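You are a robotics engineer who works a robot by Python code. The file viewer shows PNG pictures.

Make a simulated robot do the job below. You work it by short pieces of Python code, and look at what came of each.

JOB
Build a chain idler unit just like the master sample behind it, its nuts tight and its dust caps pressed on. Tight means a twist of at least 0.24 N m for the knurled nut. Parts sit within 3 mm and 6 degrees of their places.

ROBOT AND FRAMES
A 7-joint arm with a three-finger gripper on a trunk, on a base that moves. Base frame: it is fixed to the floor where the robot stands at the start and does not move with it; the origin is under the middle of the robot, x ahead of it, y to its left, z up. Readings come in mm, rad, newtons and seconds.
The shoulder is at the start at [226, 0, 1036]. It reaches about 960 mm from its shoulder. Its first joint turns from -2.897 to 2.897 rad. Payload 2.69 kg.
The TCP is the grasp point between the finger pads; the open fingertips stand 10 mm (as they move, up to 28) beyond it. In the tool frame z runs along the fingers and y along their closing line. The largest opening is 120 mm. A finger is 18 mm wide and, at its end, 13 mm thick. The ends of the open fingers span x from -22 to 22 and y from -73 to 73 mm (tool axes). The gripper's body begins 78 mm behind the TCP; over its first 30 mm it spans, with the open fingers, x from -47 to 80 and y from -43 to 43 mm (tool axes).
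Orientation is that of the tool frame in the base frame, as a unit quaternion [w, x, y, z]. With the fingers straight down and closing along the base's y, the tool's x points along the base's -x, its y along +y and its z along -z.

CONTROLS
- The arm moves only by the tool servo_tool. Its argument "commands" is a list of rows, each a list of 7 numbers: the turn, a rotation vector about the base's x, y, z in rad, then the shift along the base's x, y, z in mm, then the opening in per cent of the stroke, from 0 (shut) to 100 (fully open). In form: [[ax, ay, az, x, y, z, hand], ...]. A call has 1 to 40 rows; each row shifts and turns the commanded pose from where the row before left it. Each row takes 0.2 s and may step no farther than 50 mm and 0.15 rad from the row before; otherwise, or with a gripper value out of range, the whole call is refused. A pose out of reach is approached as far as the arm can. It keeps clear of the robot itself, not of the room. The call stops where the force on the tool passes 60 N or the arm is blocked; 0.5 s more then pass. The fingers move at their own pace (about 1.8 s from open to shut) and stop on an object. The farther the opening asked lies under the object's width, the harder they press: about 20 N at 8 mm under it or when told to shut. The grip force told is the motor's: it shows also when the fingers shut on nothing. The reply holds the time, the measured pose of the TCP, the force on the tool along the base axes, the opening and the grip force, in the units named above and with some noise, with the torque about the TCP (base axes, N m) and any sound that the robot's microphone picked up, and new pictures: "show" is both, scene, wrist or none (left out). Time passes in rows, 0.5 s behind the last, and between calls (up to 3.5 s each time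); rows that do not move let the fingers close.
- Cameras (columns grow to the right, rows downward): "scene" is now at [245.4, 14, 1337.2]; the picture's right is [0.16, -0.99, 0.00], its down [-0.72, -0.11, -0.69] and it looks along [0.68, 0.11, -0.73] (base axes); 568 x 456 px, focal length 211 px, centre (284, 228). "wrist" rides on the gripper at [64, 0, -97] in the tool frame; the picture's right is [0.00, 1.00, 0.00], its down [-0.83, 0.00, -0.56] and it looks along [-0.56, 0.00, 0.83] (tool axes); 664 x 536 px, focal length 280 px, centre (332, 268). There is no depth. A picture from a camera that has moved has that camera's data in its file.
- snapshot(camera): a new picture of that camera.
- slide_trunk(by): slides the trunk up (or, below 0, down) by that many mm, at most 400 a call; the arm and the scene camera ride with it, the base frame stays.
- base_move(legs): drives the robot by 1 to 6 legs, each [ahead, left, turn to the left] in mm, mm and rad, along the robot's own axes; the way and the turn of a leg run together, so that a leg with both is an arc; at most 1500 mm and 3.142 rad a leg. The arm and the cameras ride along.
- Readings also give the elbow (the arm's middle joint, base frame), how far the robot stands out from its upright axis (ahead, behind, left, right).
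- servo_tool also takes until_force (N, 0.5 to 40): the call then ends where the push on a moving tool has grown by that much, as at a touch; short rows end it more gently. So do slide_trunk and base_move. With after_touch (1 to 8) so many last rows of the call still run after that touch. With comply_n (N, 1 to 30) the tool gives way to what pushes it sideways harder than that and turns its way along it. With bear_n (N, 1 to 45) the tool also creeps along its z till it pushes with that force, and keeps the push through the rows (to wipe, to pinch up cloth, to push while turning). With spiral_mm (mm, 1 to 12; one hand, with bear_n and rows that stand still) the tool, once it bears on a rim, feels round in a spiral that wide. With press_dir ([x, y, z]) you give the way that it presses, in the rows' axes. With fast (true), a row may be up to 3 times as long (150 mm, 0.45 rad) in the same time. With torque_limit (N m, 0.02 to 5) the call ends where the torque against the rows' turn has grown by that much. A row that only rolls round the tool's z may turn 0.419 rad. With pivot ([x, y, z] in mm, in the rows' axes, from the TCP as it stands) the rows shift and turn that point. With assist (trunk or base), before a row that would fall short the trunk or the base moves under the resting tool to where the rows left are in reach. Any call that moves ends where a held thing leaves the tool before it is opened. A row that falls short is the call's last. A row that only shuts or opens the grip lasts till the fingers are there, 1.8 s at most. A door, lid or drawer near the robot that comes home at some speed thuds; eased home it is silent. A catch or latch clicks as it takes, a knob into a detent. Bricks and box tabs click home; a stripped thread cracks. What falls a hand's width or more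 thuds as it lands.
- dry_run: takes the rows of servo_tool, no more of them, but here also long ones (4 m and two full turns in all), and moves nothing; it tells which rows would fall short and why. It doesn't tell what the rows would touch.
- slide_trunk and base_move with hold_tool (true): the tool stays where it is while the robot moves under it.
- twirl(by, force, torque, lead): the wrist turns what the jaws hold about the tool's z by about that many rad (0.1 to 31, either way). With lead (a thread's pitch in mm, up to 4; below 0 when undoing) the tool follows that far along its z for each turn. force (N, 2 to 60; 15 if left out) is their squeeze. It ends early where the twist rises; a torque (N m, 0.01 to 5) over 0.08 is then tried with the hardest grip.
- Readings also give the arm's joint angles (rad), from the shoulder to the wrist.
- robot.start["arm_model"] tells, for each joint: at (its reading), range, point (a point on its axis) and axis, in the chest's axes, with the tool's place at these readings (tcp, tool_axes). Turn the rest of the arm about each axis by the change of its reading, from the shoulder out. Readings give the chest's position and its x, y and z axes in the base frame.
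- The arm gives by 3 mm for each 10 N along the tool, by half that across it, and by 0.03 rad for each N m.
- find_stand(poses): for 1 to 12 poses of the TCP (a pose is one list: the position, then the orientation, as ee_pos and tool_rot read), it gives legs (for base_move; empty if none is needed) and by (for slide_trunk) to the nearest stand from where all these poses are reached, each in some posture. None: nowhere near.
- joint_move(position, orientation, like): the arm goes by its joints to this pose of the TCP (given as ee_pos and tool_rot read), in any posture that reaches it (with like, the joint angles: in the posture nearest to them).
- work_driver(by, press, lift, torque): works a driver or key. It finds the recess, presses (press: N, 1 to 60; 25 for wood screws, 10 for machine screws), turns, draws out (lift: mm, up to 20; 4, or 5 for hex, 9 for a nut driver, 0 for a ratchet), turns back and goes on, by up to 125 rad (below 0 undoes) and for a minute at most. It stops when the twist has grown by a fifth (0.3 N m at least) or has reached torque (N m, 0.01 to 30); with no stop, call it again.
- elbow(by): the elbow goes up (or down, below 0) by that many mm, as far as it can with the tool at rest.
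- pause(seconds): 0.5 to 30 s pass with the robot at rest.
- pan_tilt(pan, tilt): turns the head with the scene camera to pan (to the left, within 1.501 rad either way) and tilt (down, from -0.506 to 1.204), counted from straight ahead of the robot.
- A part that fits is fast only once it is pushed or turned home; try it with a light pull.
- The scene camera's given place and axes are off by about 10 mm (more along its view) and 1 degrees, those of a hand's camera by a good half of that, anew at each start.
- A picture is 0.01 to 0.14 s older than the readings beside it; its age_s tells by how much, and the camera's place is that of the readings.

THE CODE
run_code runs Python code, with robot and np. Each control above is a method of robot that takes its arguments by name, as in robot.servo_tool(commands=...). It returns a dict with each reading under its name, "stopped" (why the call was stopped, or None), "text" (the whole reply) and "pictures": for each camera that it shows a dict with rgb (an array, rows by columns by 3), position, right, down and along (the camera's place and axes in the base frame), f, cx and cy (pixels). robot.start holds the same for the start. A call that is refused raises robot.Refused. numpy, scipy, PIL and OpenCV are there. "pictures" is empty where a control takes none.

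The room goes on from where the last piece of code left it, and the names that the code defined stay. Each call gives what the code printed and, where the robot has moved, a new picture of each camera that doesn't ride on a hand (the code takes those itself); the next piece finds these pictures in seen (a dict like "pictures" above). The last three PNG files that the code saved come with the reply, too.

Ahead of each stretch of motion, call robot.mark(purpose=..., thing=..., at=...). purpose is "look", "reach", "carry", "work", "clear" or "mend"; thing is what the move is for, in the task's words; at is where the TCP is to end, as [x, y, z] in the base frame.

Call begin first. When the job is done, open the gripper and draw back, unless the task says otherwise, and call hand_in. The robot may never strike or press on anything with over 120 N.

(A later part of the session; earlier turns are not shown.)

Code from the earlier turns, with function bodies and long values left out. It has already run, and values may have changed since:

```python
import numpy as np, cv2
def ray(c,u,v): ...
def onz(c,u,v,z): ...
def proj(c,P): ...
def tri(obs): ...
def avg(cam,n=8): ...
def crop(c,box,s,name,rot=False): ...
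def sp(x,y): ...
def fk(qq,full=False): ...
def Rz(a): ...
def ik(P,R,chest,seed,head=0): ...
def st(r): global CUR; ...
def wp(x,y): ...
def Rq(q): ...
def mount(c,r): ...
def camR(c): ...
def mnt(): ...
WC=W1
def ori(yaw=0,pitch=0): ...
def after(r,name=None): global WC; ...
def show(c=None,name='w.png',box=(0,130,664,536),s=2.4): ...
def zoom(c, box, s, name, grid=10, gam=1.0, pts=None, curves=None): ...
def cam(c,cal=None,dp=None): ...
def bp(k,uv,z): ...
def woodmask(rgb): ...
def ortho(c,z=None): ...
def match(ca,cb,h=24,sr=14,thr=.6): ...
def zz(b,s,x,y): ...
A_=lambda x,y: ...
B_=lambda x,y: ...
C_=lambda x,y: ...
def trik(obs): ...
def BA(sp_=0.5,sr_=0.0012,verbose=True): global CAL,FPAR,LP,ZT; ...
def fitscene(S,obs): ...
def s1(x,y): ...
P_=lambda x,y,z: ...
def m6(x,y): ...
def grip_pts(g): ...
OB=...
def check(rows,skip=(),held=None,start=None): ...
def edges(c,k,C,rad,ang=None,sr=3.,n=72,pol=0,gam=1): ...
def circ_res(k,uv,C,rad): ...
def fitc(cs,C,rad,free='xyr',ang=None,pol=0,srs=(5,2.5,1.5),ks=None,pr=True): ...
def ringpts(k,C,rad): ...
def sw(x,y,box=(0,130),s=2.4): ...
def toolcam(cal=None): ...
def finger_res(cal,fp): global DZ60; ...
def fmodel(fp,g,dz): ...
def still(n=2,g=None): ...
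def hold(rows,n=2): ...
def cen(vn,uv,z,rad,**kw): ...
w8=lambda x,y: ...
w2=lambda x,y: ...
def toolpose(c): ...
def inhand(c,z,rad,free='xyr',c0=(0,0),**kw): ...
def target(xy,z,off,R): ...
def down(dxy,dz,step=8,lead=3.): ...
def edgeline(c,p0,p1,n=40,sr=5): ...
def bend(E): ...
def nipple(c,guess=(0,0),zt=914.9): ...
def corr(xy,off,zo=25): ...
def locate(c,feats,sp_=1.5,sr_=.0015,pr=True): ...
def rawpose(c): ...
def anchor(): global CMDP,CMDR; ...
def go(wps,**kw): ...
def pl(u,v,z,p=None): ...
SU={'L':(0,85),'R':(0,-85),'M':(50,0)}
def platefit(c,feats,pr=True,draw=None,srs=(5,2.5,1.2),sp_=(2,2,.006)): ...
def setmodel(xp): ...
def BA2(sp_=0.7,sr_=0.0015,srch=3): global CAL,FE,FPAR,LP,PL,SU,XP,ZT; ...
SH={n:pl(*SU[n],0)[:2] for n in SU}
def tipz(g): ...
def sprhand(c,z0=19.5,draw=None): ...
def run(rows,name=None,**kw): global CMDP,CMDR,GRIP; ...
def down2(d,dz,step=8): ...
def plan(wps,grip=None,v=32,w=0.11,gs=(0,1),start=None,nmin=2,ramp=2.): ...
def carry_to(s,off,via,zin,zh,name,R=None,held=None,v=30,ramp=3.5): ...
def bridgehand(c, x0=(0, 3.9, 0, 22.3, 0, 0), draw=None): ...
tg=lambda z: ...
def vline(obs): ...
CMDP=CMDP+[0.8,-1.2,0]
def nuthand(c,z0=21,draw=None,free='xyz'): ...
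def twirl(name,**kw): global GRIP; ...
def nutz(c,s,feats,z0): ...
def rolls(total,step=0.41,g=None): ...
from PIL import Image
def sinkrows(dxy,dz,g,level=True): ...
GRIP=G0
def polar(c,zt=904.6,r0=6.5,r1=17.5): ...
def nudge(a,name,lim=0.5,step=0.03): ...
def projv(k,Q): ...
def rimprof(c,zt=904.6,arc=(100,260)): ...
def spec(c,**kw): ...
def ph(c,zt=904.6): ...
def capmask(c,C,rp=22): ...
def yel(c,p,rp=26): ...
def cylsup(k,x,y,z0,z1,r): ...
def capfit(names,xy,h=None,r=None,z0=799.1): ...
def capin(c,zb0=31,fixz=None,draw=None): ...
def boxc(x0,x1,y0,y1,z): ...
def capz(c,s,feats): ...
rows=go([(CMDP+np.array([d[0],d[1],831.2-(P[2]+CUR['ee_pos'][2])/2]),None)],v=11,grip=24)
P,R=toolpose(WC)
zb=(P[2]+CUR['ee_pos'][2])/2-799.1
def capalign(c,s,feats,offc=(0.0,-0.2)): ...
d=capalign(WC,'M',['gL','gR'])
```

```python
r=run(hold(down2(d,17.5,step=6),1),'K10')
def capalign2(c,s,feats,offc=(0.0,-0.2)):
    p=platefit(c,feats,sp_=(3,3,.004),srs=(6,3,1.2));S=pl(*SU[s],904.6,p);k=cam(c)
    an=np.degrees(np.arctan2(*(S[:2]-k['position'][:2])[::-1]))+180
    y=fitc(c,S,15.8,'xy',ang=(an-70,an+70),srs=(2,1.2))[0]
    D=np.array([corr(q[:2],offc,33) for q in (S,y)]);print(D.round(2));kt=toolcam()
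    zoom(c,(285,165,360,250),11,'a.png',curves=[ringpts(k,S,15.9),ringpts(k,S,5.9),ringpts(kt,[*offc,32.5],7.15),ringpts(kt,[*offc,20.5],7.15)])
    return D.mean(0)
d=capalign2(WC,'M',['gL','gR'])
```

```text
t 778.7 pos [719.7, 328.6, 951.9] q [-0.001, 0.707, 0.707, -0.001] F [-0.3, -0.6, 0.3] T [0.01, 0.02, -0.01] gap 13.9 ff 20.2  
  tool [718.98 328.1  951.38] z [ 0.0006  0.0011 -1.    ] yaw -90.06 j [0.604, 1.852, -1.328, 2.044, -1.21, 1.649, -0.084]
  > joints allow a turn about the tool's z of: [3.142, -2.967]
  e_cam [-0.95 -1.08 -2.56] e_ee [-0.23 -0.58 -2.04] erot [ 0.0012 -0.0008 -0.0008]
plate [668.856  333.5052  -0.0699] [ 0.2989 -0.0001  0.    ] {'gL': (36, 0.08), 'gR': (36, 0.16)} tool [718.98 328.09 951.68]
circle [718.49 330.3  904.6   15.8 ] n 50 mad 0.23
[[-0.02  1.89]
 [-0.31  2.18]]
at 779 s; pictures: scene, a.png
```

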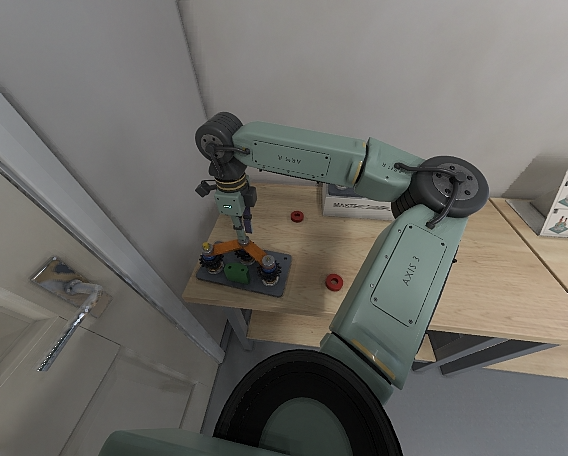

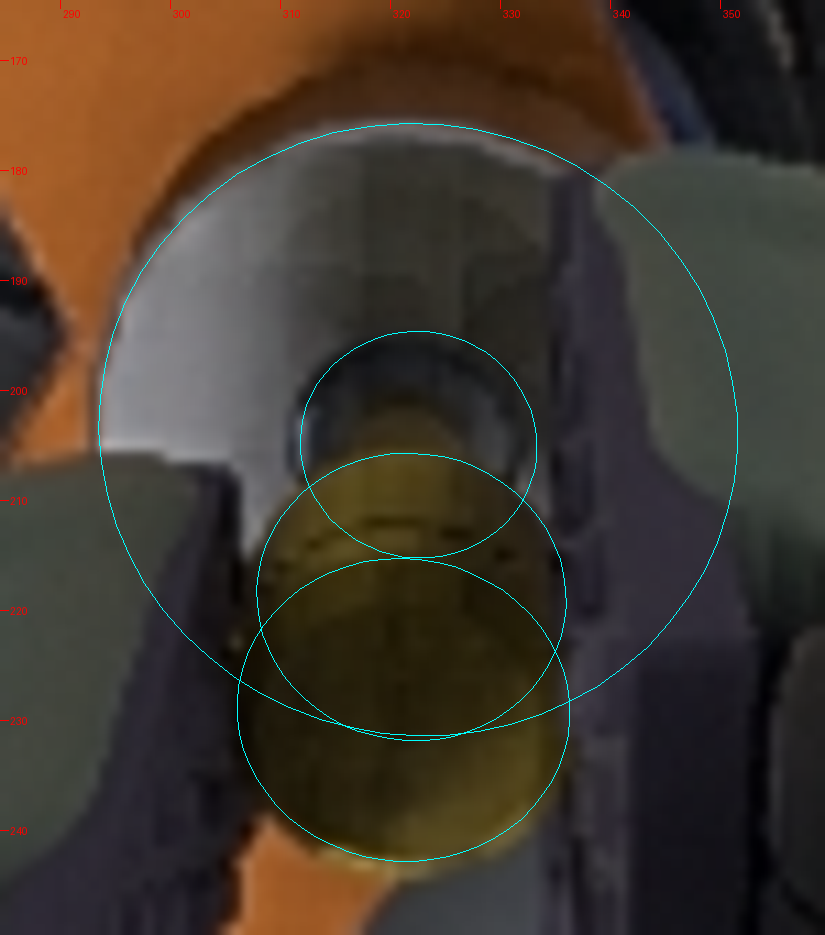

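```python
r=robot.pause(seconds=0.5);after(r,'K11')
d=capalign2(WC,'M',['gL','gR'])
```

```text
t 779.2 pos [719.6, 328.8, 952.0] q [-0.001, 0.707, 0.708, -0.001] F [-0.6, 0.0, 0.2] T [0.03, -0.01, -0.07] gap 13.9 ff 20.2  
  tool [718.92 328.23 951.46] z [ 0.0007  0.0013 -1.    ] yaw -90.05 j [0.604, 1.852, -1.328, 2.044, -1.21, 1.649, -0.084]
  > mean force: [0.17, 0.56, 0.19]
plate [668.802  333.349   -0.0697] [ 0.1913 -0.     -0.    ] {'gL': (36, 0.11), 'gR': (36, 0.08)} tool [718.92 328.22 951.66]
circle [718.38 330.14 904.6   15.8 ] n 50 mad 0.17
[[-0.03  1.6 ]
 [-0.37  1.87]]
at 779 s; pictures: scene, a.png
```

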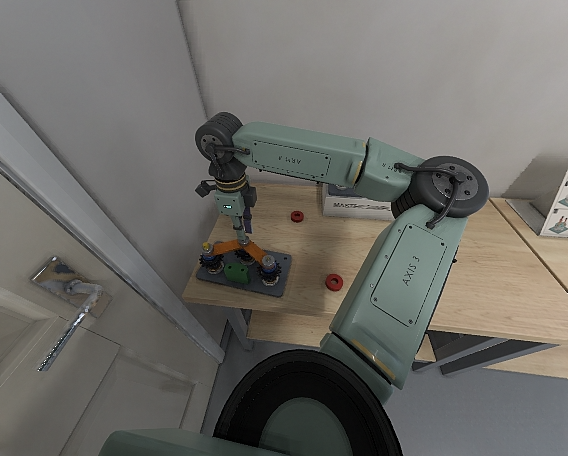

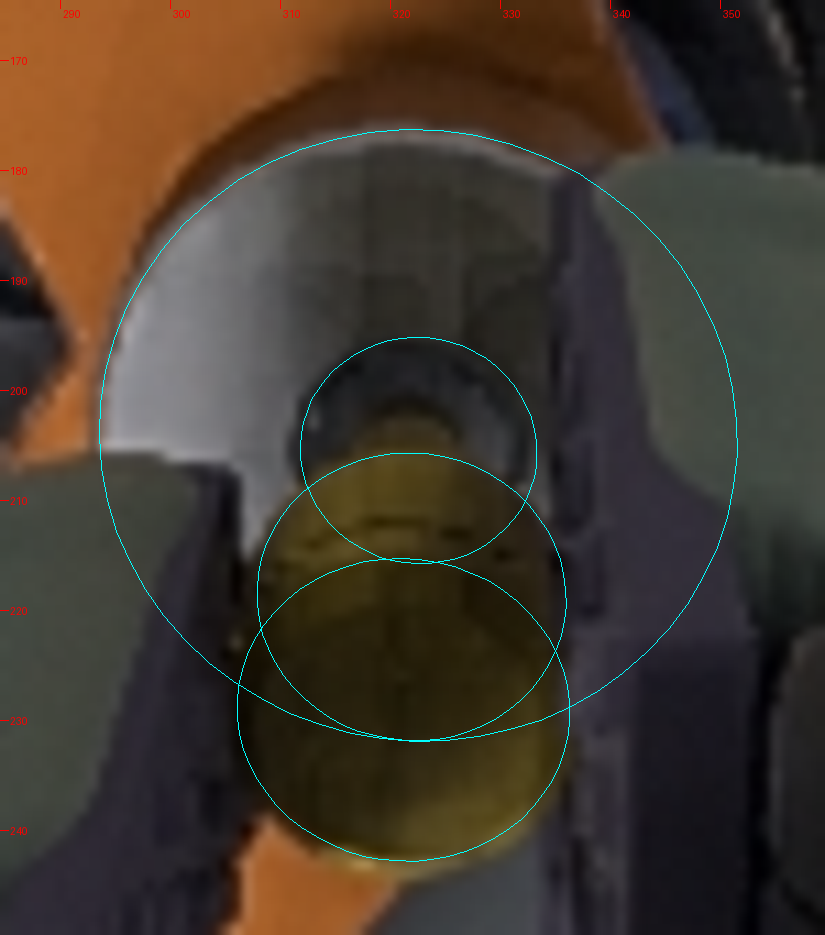

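```python
rows=[[0,0,0,-0.2,1.3,-0.5,GRIP],[0,0,0,0,0,-1,GRIP]]+[[0,0,0,0,0,-1.6,GRIP]]*7
r=run(rows,'K12',until_force=4)
d=capalign2(WC,'M',['gL','gR'])
```

```text
t 781.3 pos [719.5, 329.8, 938.8] q [-0.002, 0.707, 0.708, -0.001] F [-0.3, 0.0, -0.1] T [-0.03, -0.03, -0.02] gap 13.9 ff 20.0  
  tool [718.38 330.6  938.35] z [-0.0011  0.0001 -1.    ] yaw -90.02 j [0.604, 1.836, -1.353, 2.058, -1.232, 1.63, -0.077]
  > joints allow a turn about the tool's z of: [3.142, -2.967]
  e_cam [-1.22  0.29 -2.43] e_ee [-0.11 -0.51 -1.98] erot [-0.      0.001   0.0001]
plate [668.5387 335.0148  -0.0702] [ 0.3608 -0.0001  0.    ] {'gL': (36, 0.12), 'gR': (36, 0.14)} tool [718.38 330.59 938.71]
circle [718.07 331.01 904.6   15.8 ] n 54 mad 0.16
[[ 0.31  0.91]
 [-0.08  0.42]]
at 781 s; pictures: scene, a.png
```

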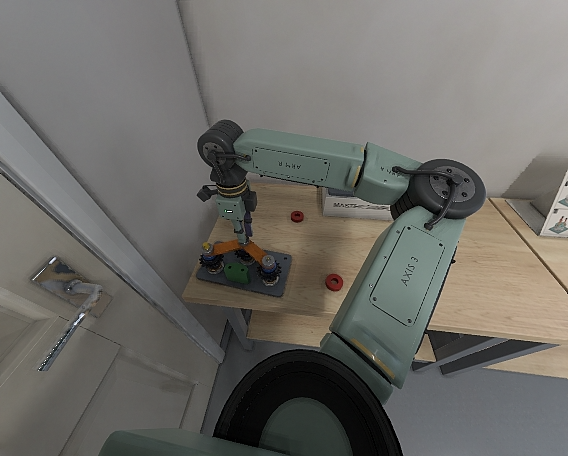

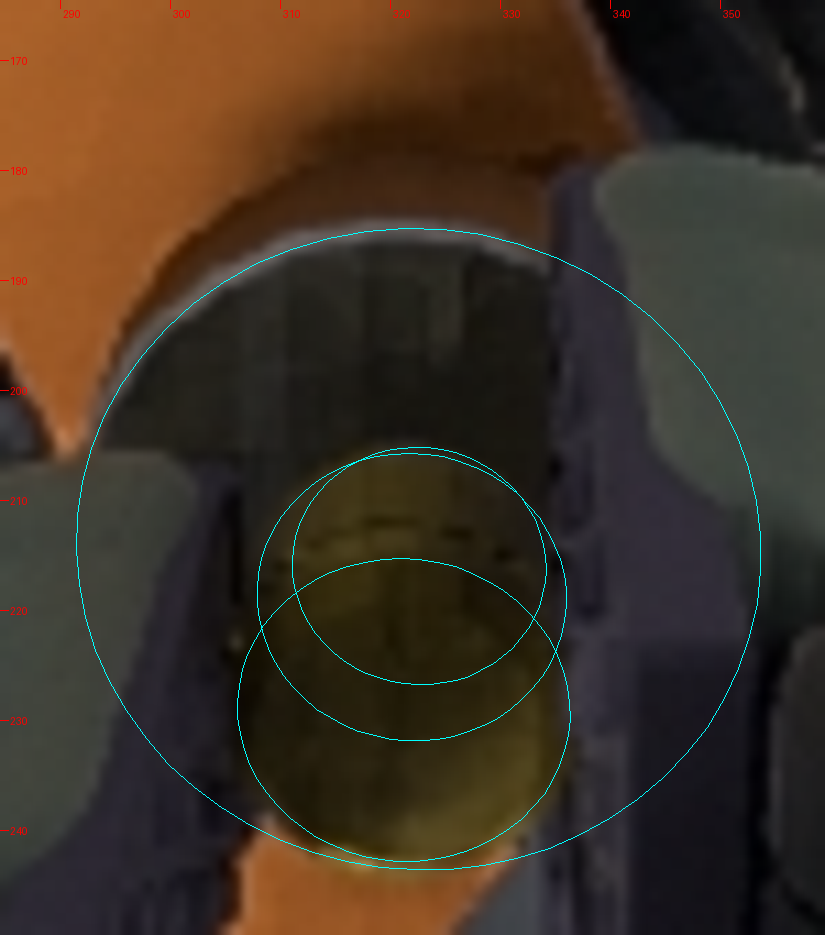

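```python
robot.mark(purpose='work',thing='dust cap on the middle shaft',at=[719,330.5,936])
r=run([[0,0,0,0,0,-1,GRIP]]*7+still(2),'K13',until_force=12)
```

```text
t 783.6 pos [718.5, 331.3, 936.7] q [-0.003, 0.707, 0.708, -0.001] F [-2.4, -1.3, 2.8] T [0.07, 0.09, -0.02] gap 13.5 ff 20.1 STOP stopped in row 9: the force on the tool changed by as much as was asked; the commanded pose now lies on the row's line, as far along as the tool got
  tool [718.95 331.9  937.27] z [-0.0031  0.0012 -1.    ] yaw -89.97 j [0.6, 1.834, -1.358, 2.058, -1.234, 1.628, -0.077]
  > mean force: [-1.98, -0.68, 11.93]
  > joints allow a turn about the tool's z of: [3.142, -2.967]
  > heard: snap
  > stopped in row 9: the force on the tool changed by as much as was asked; the commanded pose now lies on the row's line, as far along as the tool got
  e_cam [-0.52  1.61  3.93] e_ee [-0.98  1.01  3.36] erot [0.0011 0.0027 0.001 ]
at 784 s; pictures: scene
```

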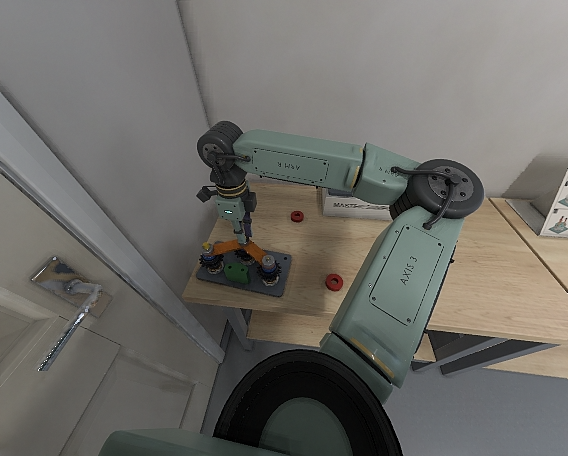

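```python
a=capfit(['K9','K11','K12'],(681,-17),h=12,r=7.)
robot.mark(purpose='clear',thing='dust cap on the middle shaft',at=[719,331,965])
r=run([[0,0,0,0,0,0,27/1.2]],'K14');anchor()
capz(WC,'M',['gL','gR']);zoom(WC,(280,180,370,260),10,'a.png',gam=.8)
OB['capM']=(719,331,7,919.5)
c3=(681,-17)
rows=go([((CMDP[0],CMDP[1],960),None),((708,255,975),None),((684,30,905),None),((*c3,857),None)],v=34,ramp=2.5)
check(rows,skip=['shM','nutM'])
robot.mark(purpose='reach',thing='last dust cap',at=[681,-17,831])
r=run(hold(rows),'K15')
a=capfit(['K15'],c3);a=capfit(['K15'],c3,h=12,r=7.15)
zoom(WC,(270,150,380,250),9,'b.png',gam=.8)
```

```text
[681.16 -17.18  12.     7.5 ] 0.5
[680.64 -15.87  12.     7.5 ] 0.62
[680.31 -14.11  12.     7.5 ] 2.96
t 785.5 pos [717.5, 331.2, 940.8] q [-0.002, 0.707, 0.707, -0.001] F [0.9, 0.2, 1.2] T [0.0, -0.01, -0.01] gap 26.5 ff 0.0  
  tool [718.16 331.17 941.16] z [-0.0007  0.0029 -1.    ] yaw -90.07 j [0.6, 1.841, -1.349, 2.056, -1.227, 1.634, -0.075]
  > mean force: [-0.05, -0.01, 0.08]
  > joints allow a turn about the tool's z of: [3.142, -2.967]
  e_cam [-0.57 -0.43  4.17] e_ee [-1.23 -0.4   3.81] erot [ 0.0017 -0.0023 -0.0018]
plate [668.4487 334.3786  -0.0696] [-0.1514  0.     -0.0001] {'gL': (36, 0.15), 'gR': (36, 0.12)} tool [718.17 331.17 941.  ]
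circle [717.54 330.53 904.6   15.9 ] n 57 mad 0.45
cap top [924.81] 4.96
rows 15 clear [((5.7, 0), 'capM'), ((18.2, 14), 'cap3'), ((22.6, 0), 'br-1_0.00'), ((22.6, 0), 'br-1_0.17'), ((22.6, 0), 'br1_0.00'), ((22.7, 0), 'br1_0.17'), ((22.8, 0), 'br-1_0.33'), ((23.0, 0), 'br1_0.33')] every row is in reach
t 789.7 pos [683.9, -17.6, 857.8] q [-0.002, 0.707, 0.707, -0.001] F [0.4, 0.1, -0.1] T [0.0, 0.02, 0.01] gap 26.5 ff 0.2  
  tool [682.89 -17.74 857.01] z [-0.0012  0.0007 -1.    ] yaw -90.02 j [1.587, 1.611, -1.426, 2.264, -1.445, 1.656, -0.887]
  > mean force: [0.01, 0.11, 0.04]
  > joints allow a turn about the tool's z of: [3.84, -2.094]
  e_cam [ 1.89 -0.74  0.01] e_ee [ 2.9 -0.6  0.8] erot [-0.0022  0.0005  0.001 ]
[680.67 -16.24  11.84   7.18] 0.17
[680.67 -16.21  12.     7.5 ] 0.17
at 790 s; pictures: scene, a.png, b.png
```

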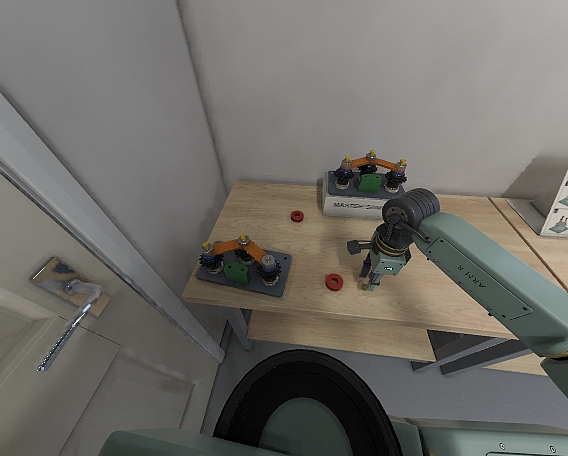

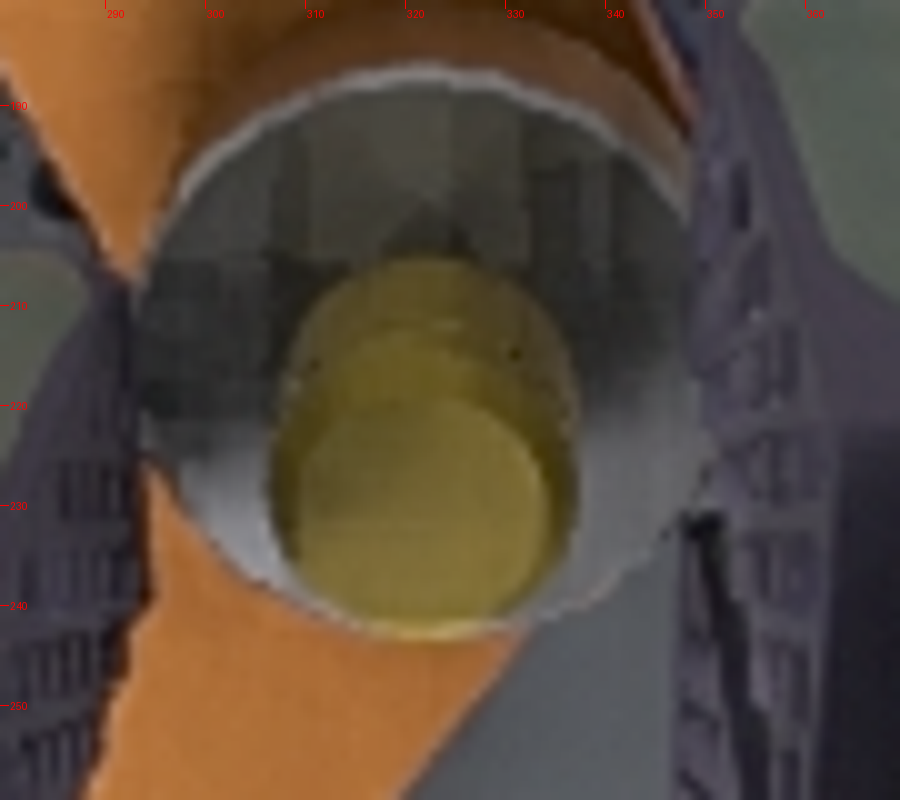

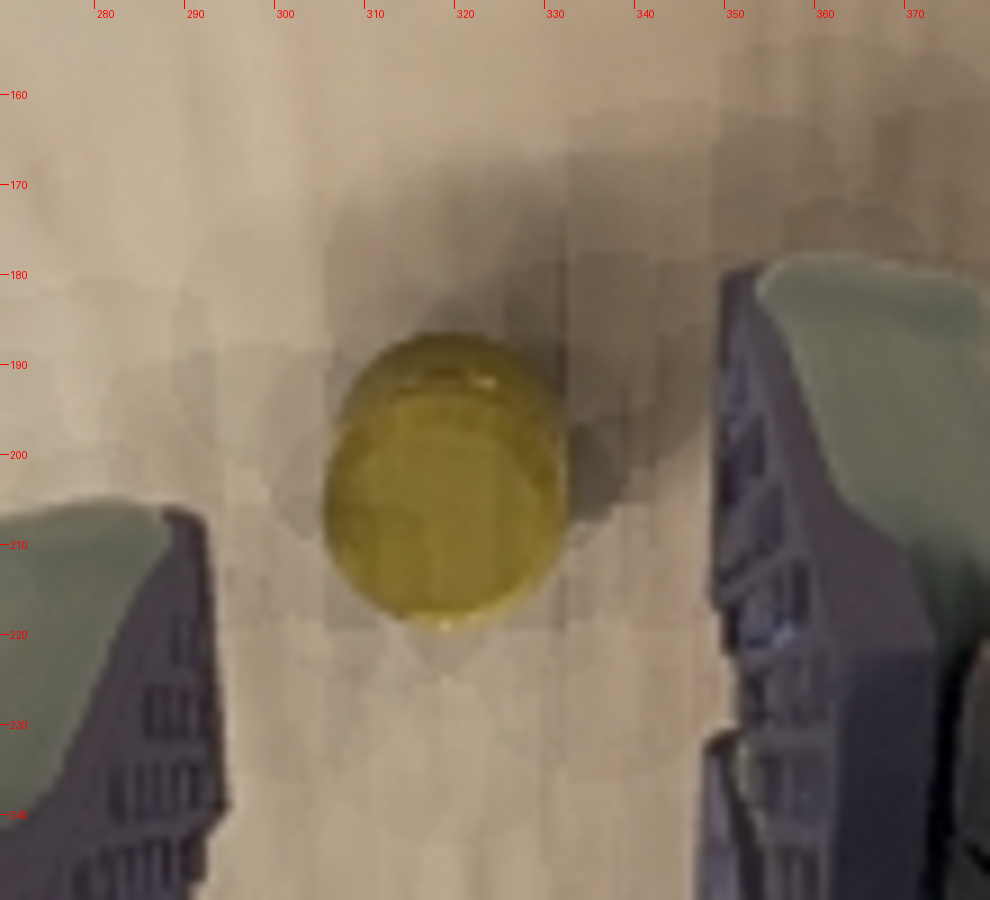

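```python
d=corr(a[0][:2],(0,-0.15),25);P,R=toolpose(WC);print(d);d=d*0.8
rows=go([(CMDP+np.array([d[0],d[1],831.2-(P[2]+CUR['ee_pos'][2])/2]),None)],v=11,grip=24)
r=run(rows+still(1,24)+still(1,2)+still(1,2),'K16')
P,R=toolpose(WC);zb=(P[2]+CUR['ee_pos'][2])/2-799.1;v=capin(WC,fixz=zb,draw='a.png')
```

```text
[-2.03377563  1.51945295]
t 791.8 pos [680.0, -16.2, 829.7] q [-0.003, 0.707, 0.707, -0.001] F [0.1, 0.3, -0.5] T [0.02, 0.0, -0.03] gap 13.6 ff 19.6  
  tool [679.41 -15.73 829.83] z [-0.0043  0.0019 -1.    ] yaw -90.1 j [1.592, 1.581, -1.494, 2.283, -1.51, 1.625, -0.88]
  > mean force: [0.0, -0.05, 0.18]
  > joints allow a turn about the tool's z of: [3.84, -2.094]
  e_cam [-0.44  0.19 -1.05] e_ee [ 0.15 -0.28 -1.18] erot [-0.0005  0.0034 -0.0007]
cap in hand [-0.46 -0.48 30.66] 0.98
at 792 s; pictures: scene, a.png
```

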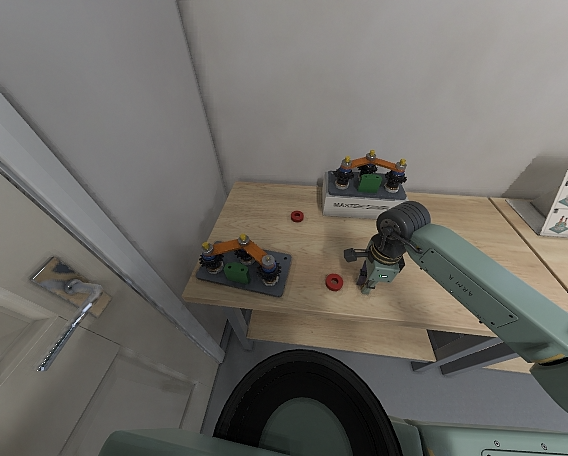

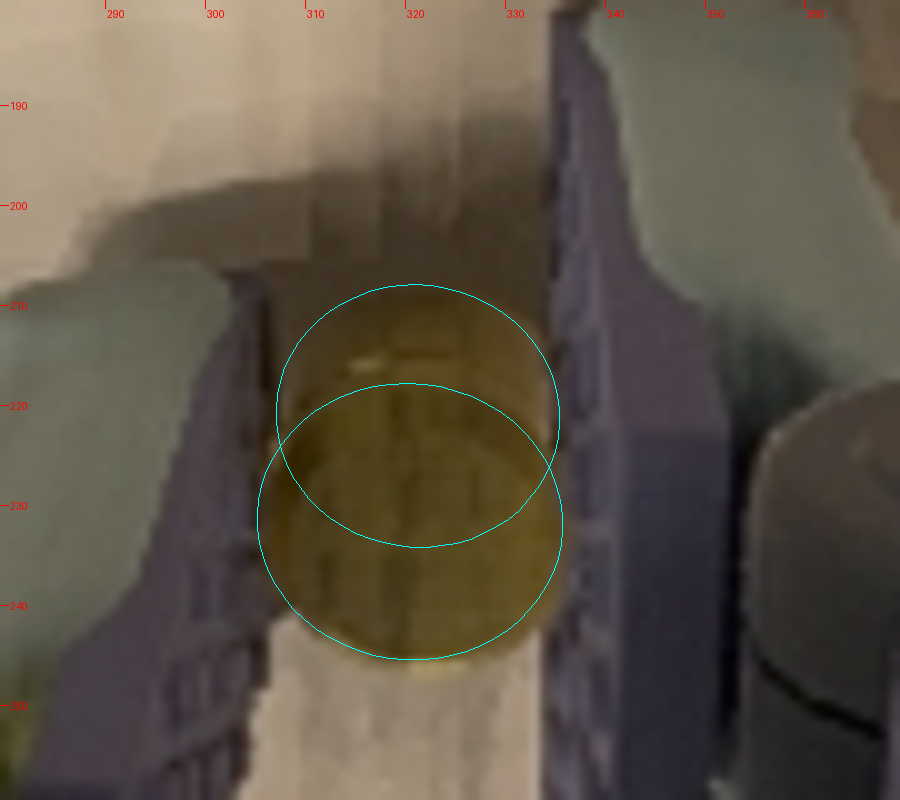

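```python
SH['R']=np.array([663.3,250.0]);OB.pop('cap3');offc=(-0.7,-0.2)
robot.mark(purpose='carry',thing='dust cap for the right shaft',at=[663.3,250,938])
r=carry_to('R',offc,[((CMDP[0],CMDP[1],848),None),((677,45,925),None),((666,210,976),None)],972,955,'K17',R=ori(270),held=(7,31),v=28)
def capalign3(c,s,feats,offc,zb):
    p=platefit(c,feats,sp_=(3,3,.004),srs=(6,3,1.2));S=pl(*SU[s],904.6,p);k=cam(c)
    an=np.degrees(np.arctan2(*(S[:2]-k['position'][:2])[::-1]))+180
    y=fitc(c,S,15.8,'xy',ang=(an-70,an+70),srs=(2,1.2))[0]
    D=np.array([corr(q[:2],offc,zb) for q in (S,y)]);print(D.round(2));kt=toolcam()
    zoom(c,(285,165,360,255),11,'a.png',gam=.8,curves=[ringpts(k,S,15.9),ringpts(k,S,5.9),ringpts(kt,[*offc,zb],7.15),ringpts(kt,[*offc,zb-12],7.15)])
    return D.mean(0)
d=capalign3(WC,'R',['gL','gR','hR'],offc,30.7)
Image.fromarray(WC['rgb']).resize((1328,1072),Image.BICUBIC).save('b.png')
```

```text
rows 16 clear [((1.5, 0), 'table'), ((18.2, 15), 'nutR')] every row is in reach
t 795.5 pos [663.5, 249.7, 953.3] q [-0.003, 0.707, 0.707, -0.001] F [0.2, 0.2, -0.6] T [-0.02, 0.03, -0.01] gap 13.6 ff 20.1  
  tool [664.57 250.84 953.6 ] z [-0.0022  0.0007 -1.    ] yaw -90.04 j [0.911, 1.904, -1.237, 2.293, -1.101, 1.585, -0.129]
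  > mean force: [-0.11, -0.32, -0.09]
  > joints allow a turn about the tool's z of: [3.142, -2.967]
  e_cam [ 1.07  0.14 -1.4 ] e_ee [ 0.  -1.  -1.7] erot [ 0.0007  0.0022 -0.0007]
plate [669.6025 334.9955  -0.0707] [-0.3651  0.0001  0.    ] {'gR': (35, 0.14), 'hR': (36, 0.06)} tool [664.57 250.85 953.23]
circle [663.84 250.38 904.6   15.8 ] n 52 mad 0.26
[[-0.7   0.02]
 [-0.46  0.21]]
at 796 s; pictures: scene, a.png, b.png
```

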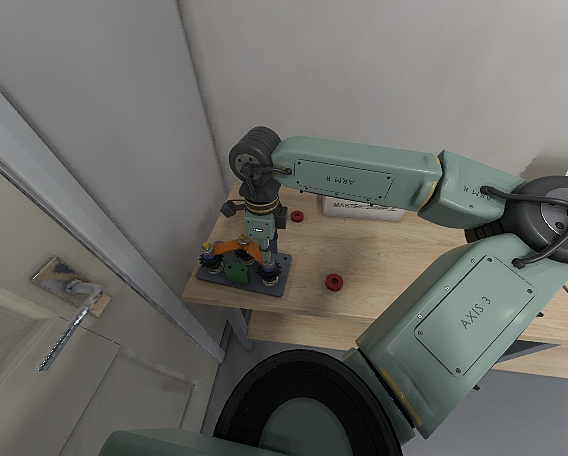

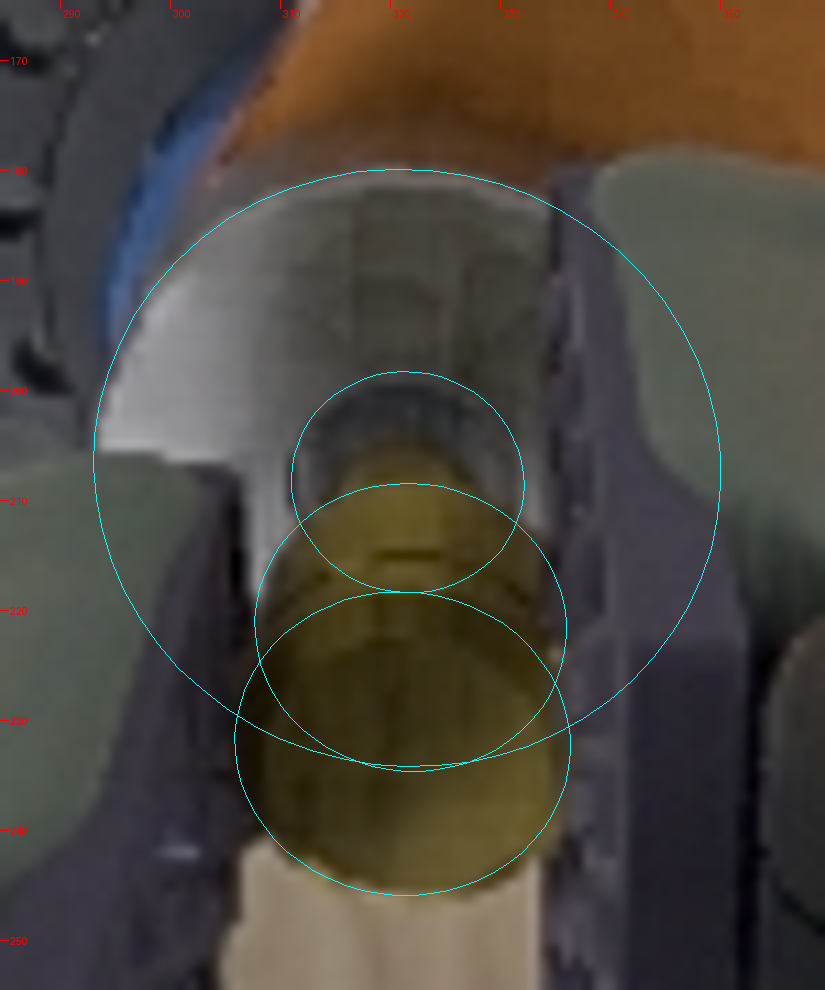

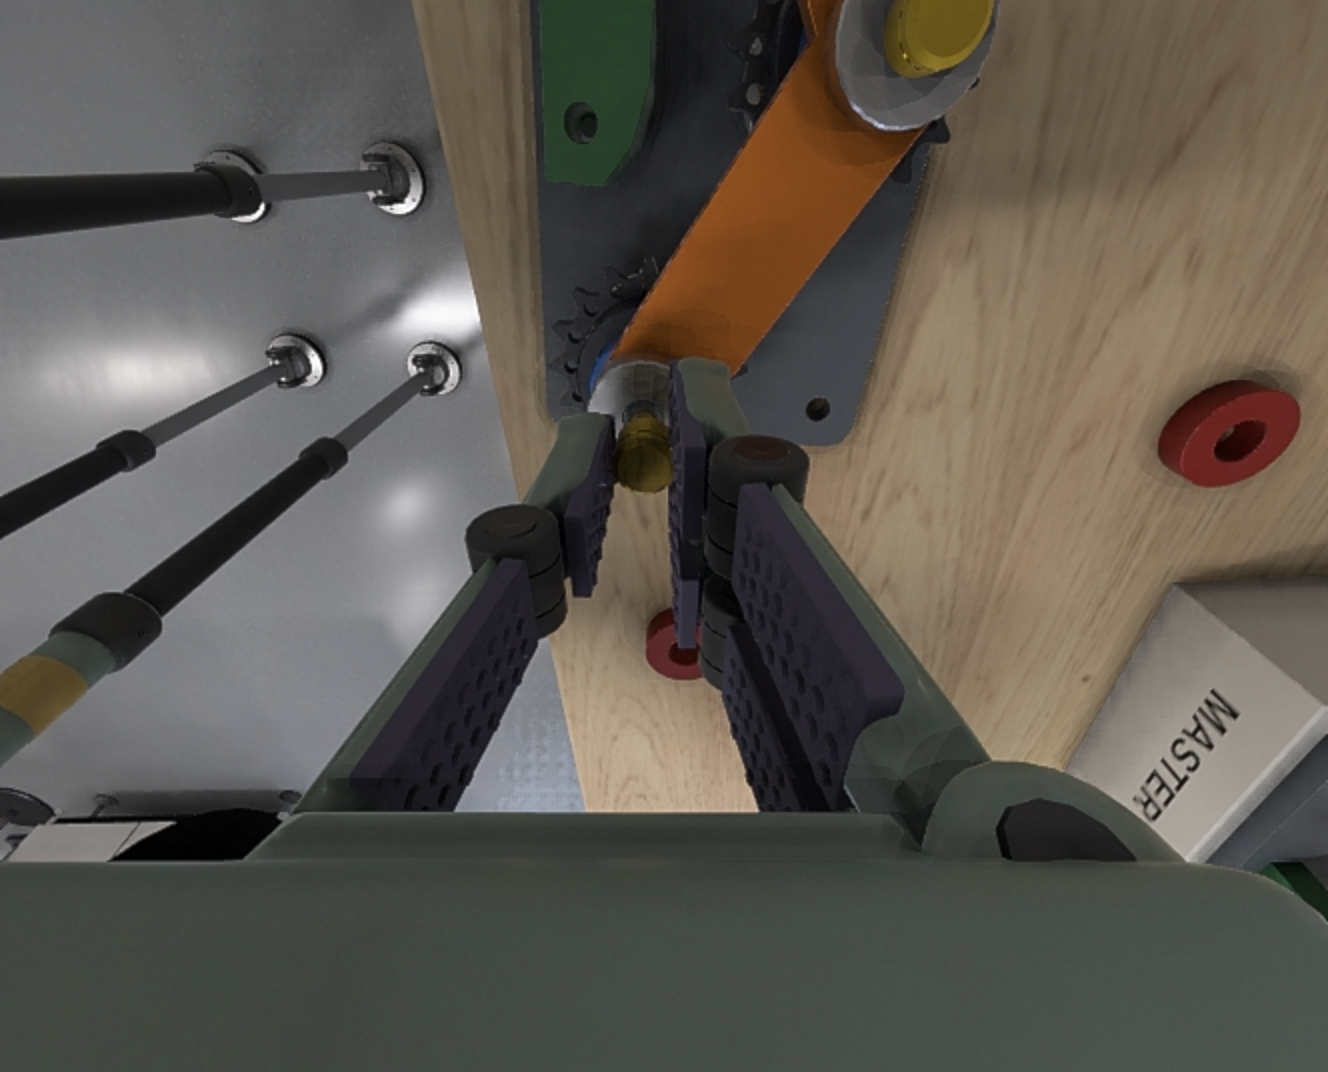

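```python
rows=[[0,0,0,-0.4,0,-1.5,GRIP],[0,0,0,0,0,-2.5,GRIP]]+[[0,0,0,0,0,-1.8,GRIP]]*6
r=run(rows,'K18',until_force=4)
if r['ee_pos'][2]<941:
    robot.mark(purpose='work',thing='dust cap on the right shaft',at=[663.5,250,935])
    r=run([[0,0,0,0,0,-1,GRIP]]*8+still(2),'K19',until_force=12)
d=capalign3(WC,'R',['gR','hR'],offc,30.7)
```

```text
t 797.4 pos [664.4, 250.4, 947.2] q [-0.003, 0.707, 0.707, -0.001] F [0.0, 0.9, -0.5] T [-0.04, 0.01, 0.01] gap 13.6 ff 19.7 STOP stopped in row 7: the force on the tool changed by as much as was asked; the commanded pose now lies on the row's line, as far along as the tool got
  tool [664.32 252.48 945.85] z [-0.0023  0.0002 -1.    ] yaw -90.07 j [0.906, 1.901, -1.253, 2.3, -1.114, 1.574, -0.124]
  > joints allow a turn about the tool's z of: [3.142, -2.967]
  > stopped in row 7: the force on the tool changed by as much as was asked; the commanded pose now lies on the row's line, as far along as the tool got
  e_cam [1.12 1.86 5.96] e_ee [ 1.19 -0.21  7.31] erot [ 0.0001  0.0018 -0.0011]
plate [669.6314 335.4744  -0.0715] [ 0.74   -0.0003 -0.0004] {'gR': (36, 0.24), 'hR': (35, 0.1)} tool [664.36 252.45 946.61]
circle [663.48 250.02 904.6   15.8 ] n 49 mad 0.11
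[[-0.54 -1.06]
 [-0.62 -1.72]]
at 797 s; pictures: scene, a.png
```

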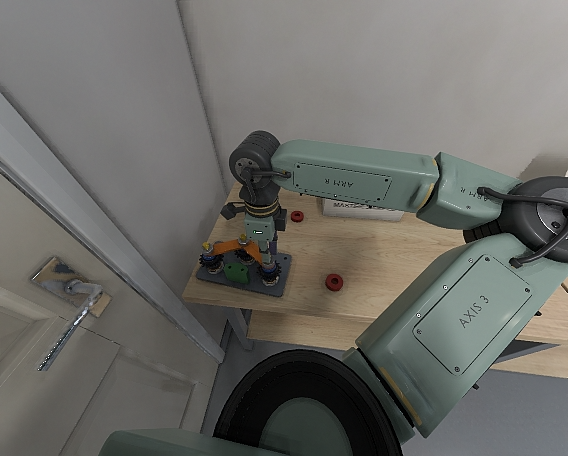

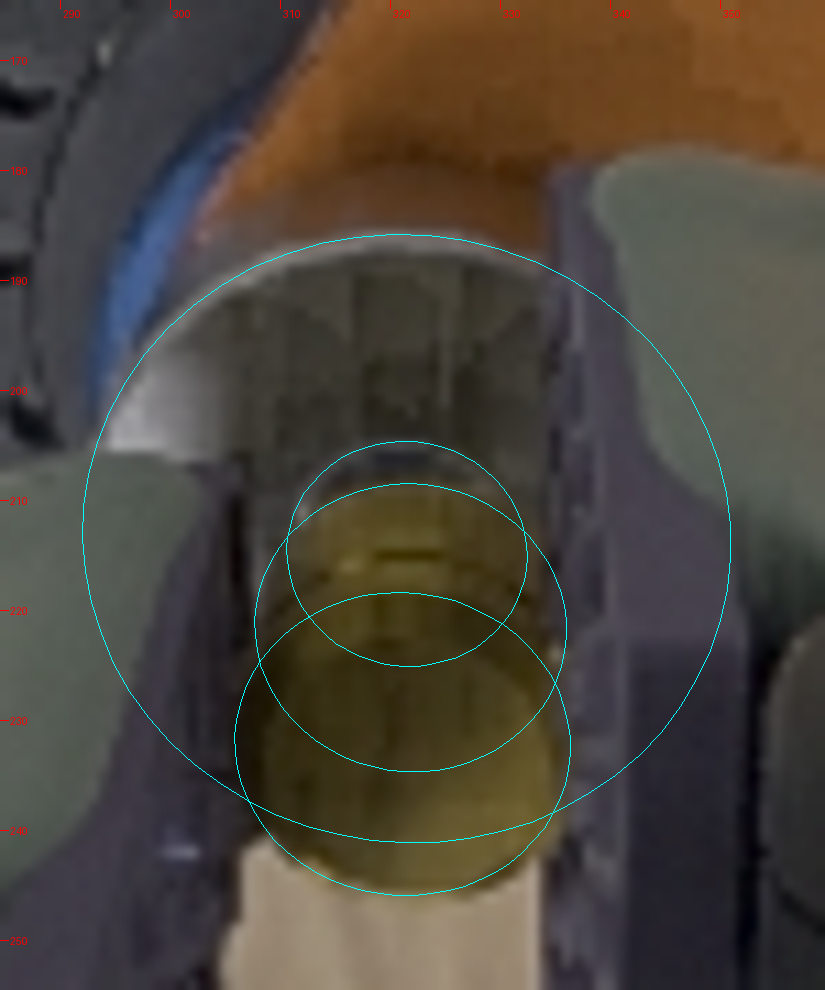

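```python
robot.mark(purpose='carry',thing='dust cap for the right shaft',at=[663.7,251,938])
rows=[[0,0,0,-0.3,-0.7,0,GRIP],[0,0,0,-0.2,-0.5,0,GRIP],[0,0,0,0,0,-0.7,GRIP]]+[[0,0,0,0,0,-1.3,GRIP]]*6
r=run(rows,'K20',until_force=4)
d=capalign3(WC,'R',['gR','hR'],offc,30.7)
```

```text
t 799.5 pos [663.1, 250.5, 939.3] q [-0.002, 0.708, 0.706, -0.002] F [-3.2, -0.4, 1.7] T [-0.02, 0.1, -0.02] gap 13.6 ff 20.3  
  tool [663.88 250.47 938.69] z [-0.0049  0.0012 -1.    ] yaw -90.06 j [0.908, 1.892, -1.274, 2.311, -1.131, 1.564, -0.122]
  > joints allow a turn about the tool's z of: [3.142, -2.967]
  e_cam [0.02 0.23 0.67] e_ee [-0.76  0.26  1.28] erot [0.001  0.0026 0.0001]
plate [669.4815 334.7755  -0.0709] [ 0.4264 -0.0003 -0.0003] {'gR': (36, 0.27), 'hR': (36, 0.08)} tool [663.91 250.45 939.13]
circle [663.43 249.24 904.6   15.8 ] n 55 mad 0.13
[[-0.1   0.2 ]
 [-0.14 -0.54]]
at 800 s; pictures: scene, a.png
```

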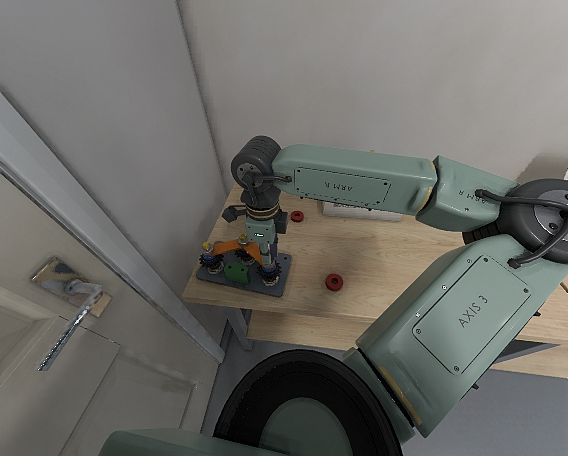

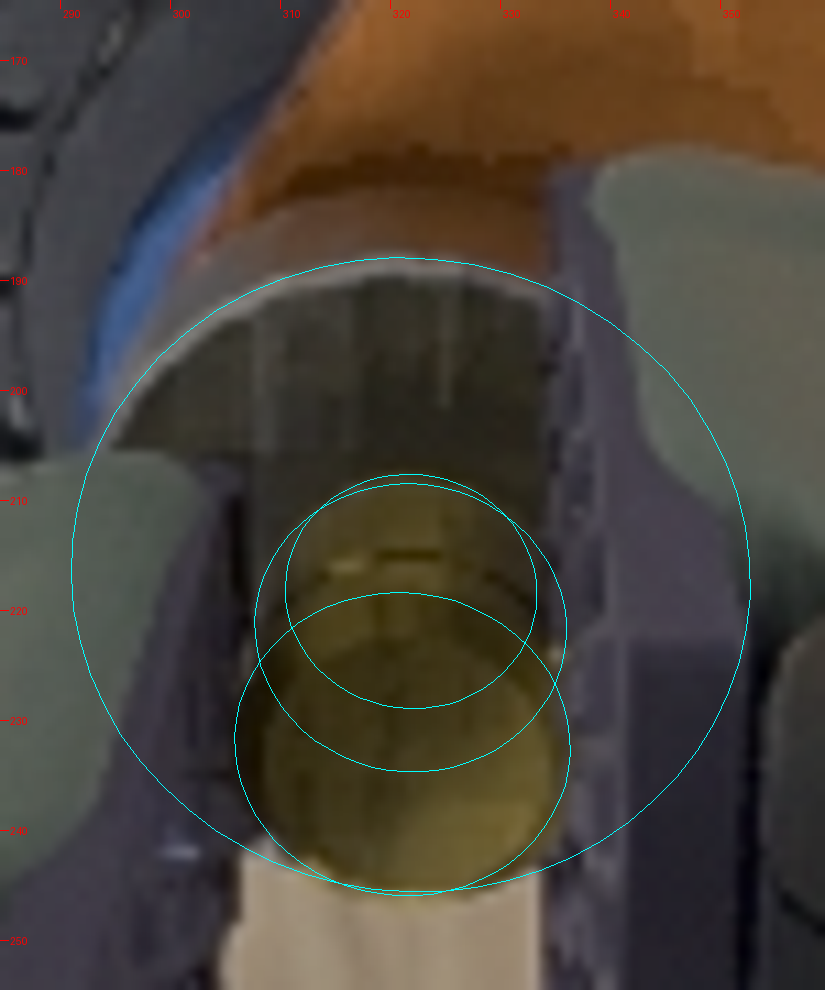

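```python
robot.mark(purpose='work',thing='dust cap on the right shaft',at=[663.5,250.4,935])
r=run([[0,0,0,-0.3,0,-1,GRIP]]+[[0,0,0,0,0,-1,GRIP]]*7+still(2),'K21',until_force=12)
```

```text
t 801.7 pos [663.1, 249.4, 937.5] q [-0.002, 0.707, 0.707, -0.001] F [-4.1, -1.0, 1.3] T [-0.01, 0.09, 0.0] gap 13.6 ff 19.7 STOP stopped in row 8: the force on the tool changed by as much as was asked; the commanded pose now lies on the row's line, as far along as the tool got
  tool [662.14 249.98 936.98] z [-0.0062  0.0014 -1.    ] yaw -90.08 j [0.909, 1.89, -1.276, 2.313, -1.133, 1.562, -0.122]
  > joints allow a turn about the tool's z of: [3.142, -2.967]
  > heard: snap
  > stopped in row 8: the force on the tool changed by as much as was asked; the commanded pose now lies on the row's line, as far along as the tool got
  e_cam [-1.35 -0.3   6.77] e_ee [-0.39 -0.89  7.28] erot [ 0.0009  0.0032 -0.0002]
at 802 s; pictures: scene
```

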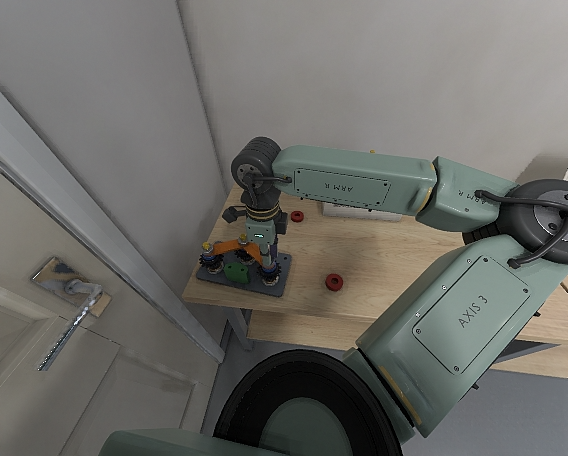

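```python
robot.mark(purpose='clear',thing='finished chain idler unit',at=[570,20,1020])
r=run([[0,0,0,0,0,0,30/1.2]],'K22');anchor()
capz(WC,'R',['gR','hR']);zoom(WC,(280,180,370,260),10,'a.png',gam=.8)
OB['capR']=(663.5,250,7,919.5)
rows=go([((CMDP[0],CMDP[1],966),None),((640,190,1000),None),((570,20,1020),None)],v=30,ramp=2.5,grip=70,gs=(.35,1))
check(rows,skip=['shR','nutR'])
r=run(hold(rows,1),'K23')
s=robot.snapshot(camera='scene')['pictures']['scene']
A=cv2.resize(s['rgb'][222:302,188:298],None,fx=8,fy=8,interpolation=cv2.INTER_CUBIC);B=cv2.resize(s['rgb'][140:220,312:422],None,fx=8,fy=8,interpolation=cv2.INTER_CUBIC)
Image.fromarray(np.vstack([A,B])).save('b.png')
```

```text
t 803.3 pos [663.6, 249.7, 941.1] q [-0.001, 0.708, 0.706, 0.001] F [-0.3, 0.5, 0.4] T [0.0, 0.01, 0.0] gap 30.1 ff 0.0  
  tool [663.32 249.62 940.76] z [-0.0025  0.0018 -1.    ] yaw -90.05 j [0.911, 1.894, -1.265, 2.313, -1.127, 1.566, -0.12]
  > mean force: [-0.46, 0.13, 0.29]
  > joints allow a turn about the tool's z of: [3.142, -2.967]
  e_cam [ 0.7  -0.07  3.52] e_ee [0.98 0.01 3.86] erot [ 0.0004 -0.0036  0.0005]
plate [669.5784 333.9331  -0.0717] [ 0.2251 -0.0001 -0.0002] {'gR': (35, 0.28), 'hR': (36, 0.08)} tool [663.34 249.62 940.99]
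circle [664.09 248.86 904.6   15.9 ] n 59 mad 0.36
cap top [919.56] 0.93
rows 12 clear [((7.8, 0), 'capR'), ((22.0, 0), 'br-1_0.67'), ((22.0, 0), 'br-1_0.83'), ((22.0, 0), 'br-1_1.00'), ((22.2, 0), 'br-1_0.50')] every row is in reach
t 806.8 pos [569.3, 19.1, 1017.1] q [-0.001, 0.708, 0.706, 0.002] F [-0.4, 1.4, 0.5] T [0.0, -0.03, 0.0] gap 69.6 ff 0.0  
  tool [ 569.15   20.44 1017.47] z [ 0.001   0.0031 -1.    ] yaw -90.07 j [1.826, 1.833, -0.899, 2.396, -0.883, 1.785, -0.831]
  > joints allow a turn about the tool's z of: [0.349, -2.269]
  e_cam [-0.85  0.44 -2.53] e_ee [-0.7 -0.9 -2.9] erot [ 0.0013 -0.0036 -0.0003]
at 807 s; pictures: scene, a.png, b.png
```

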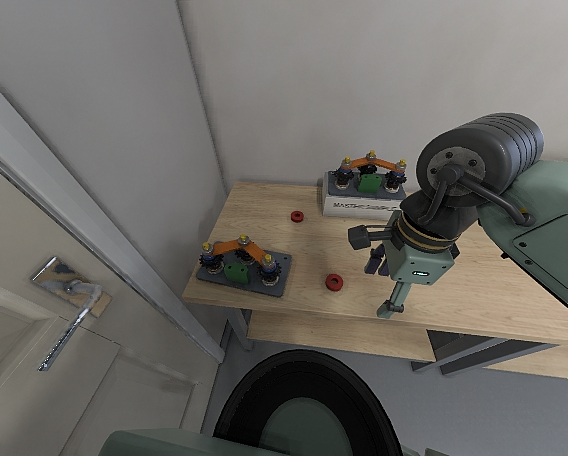

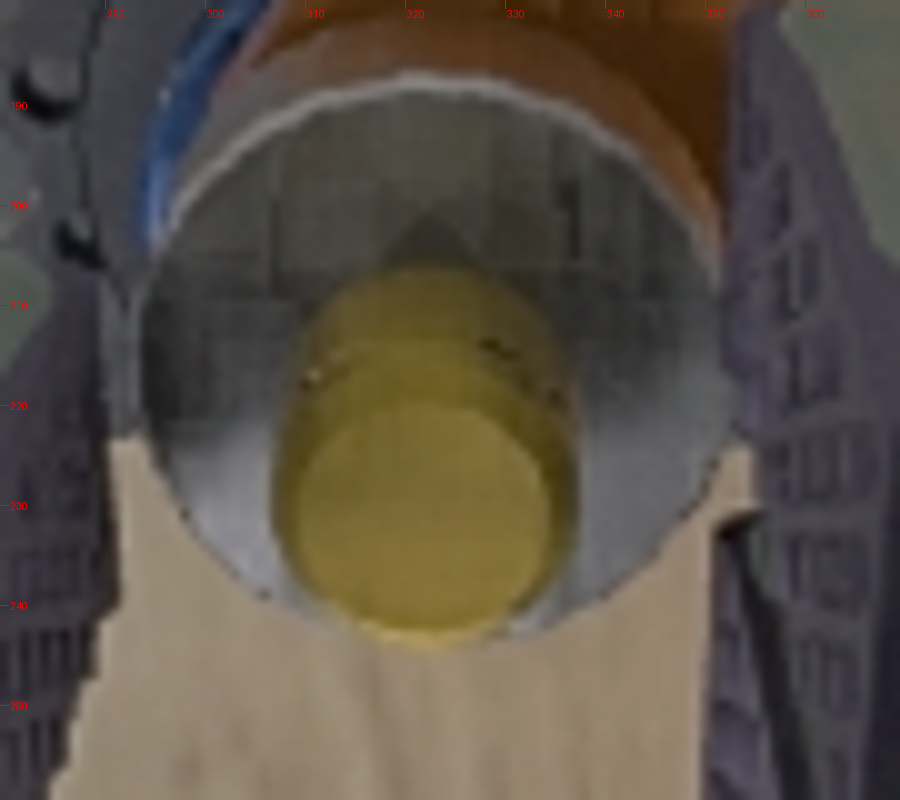

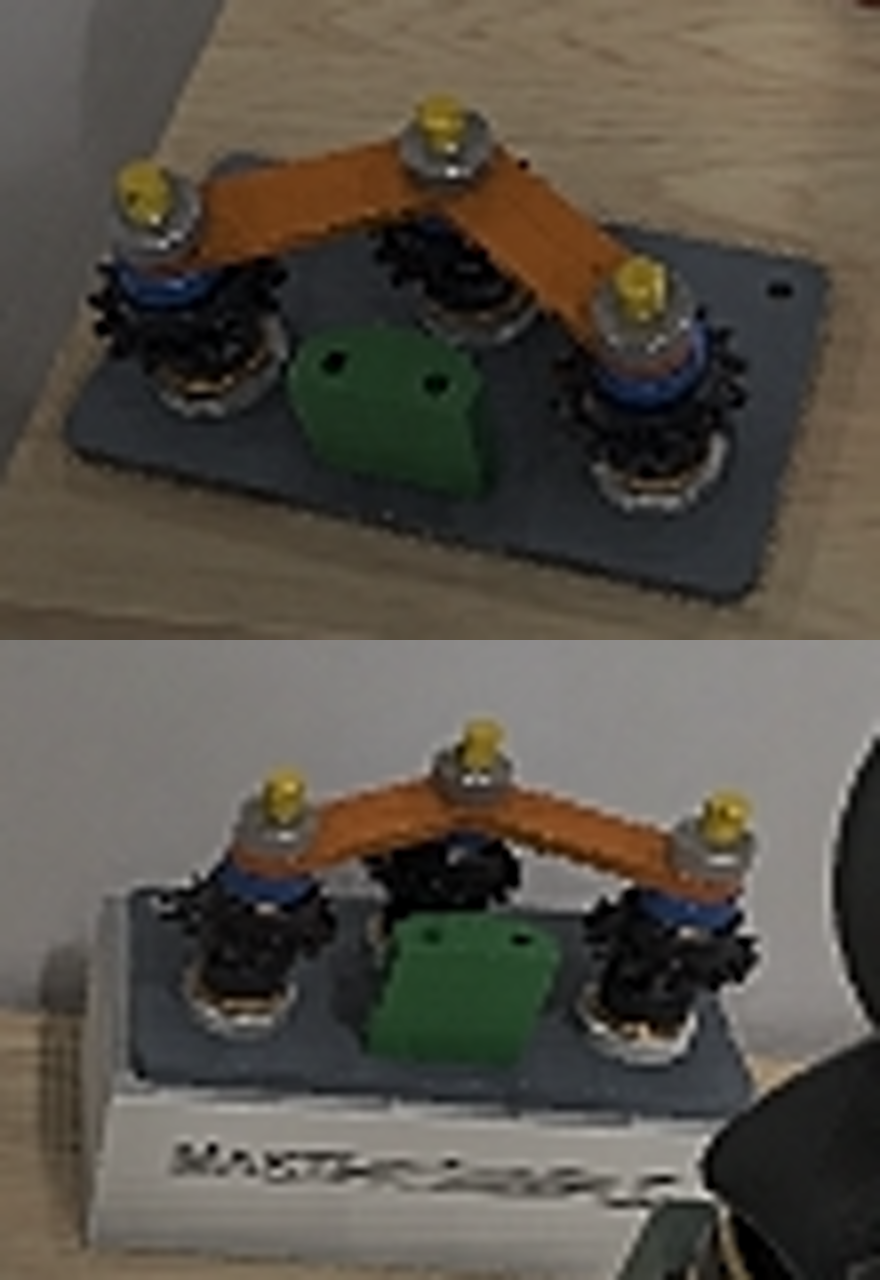

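Request:
hand_in()

```text
Handed in.
```

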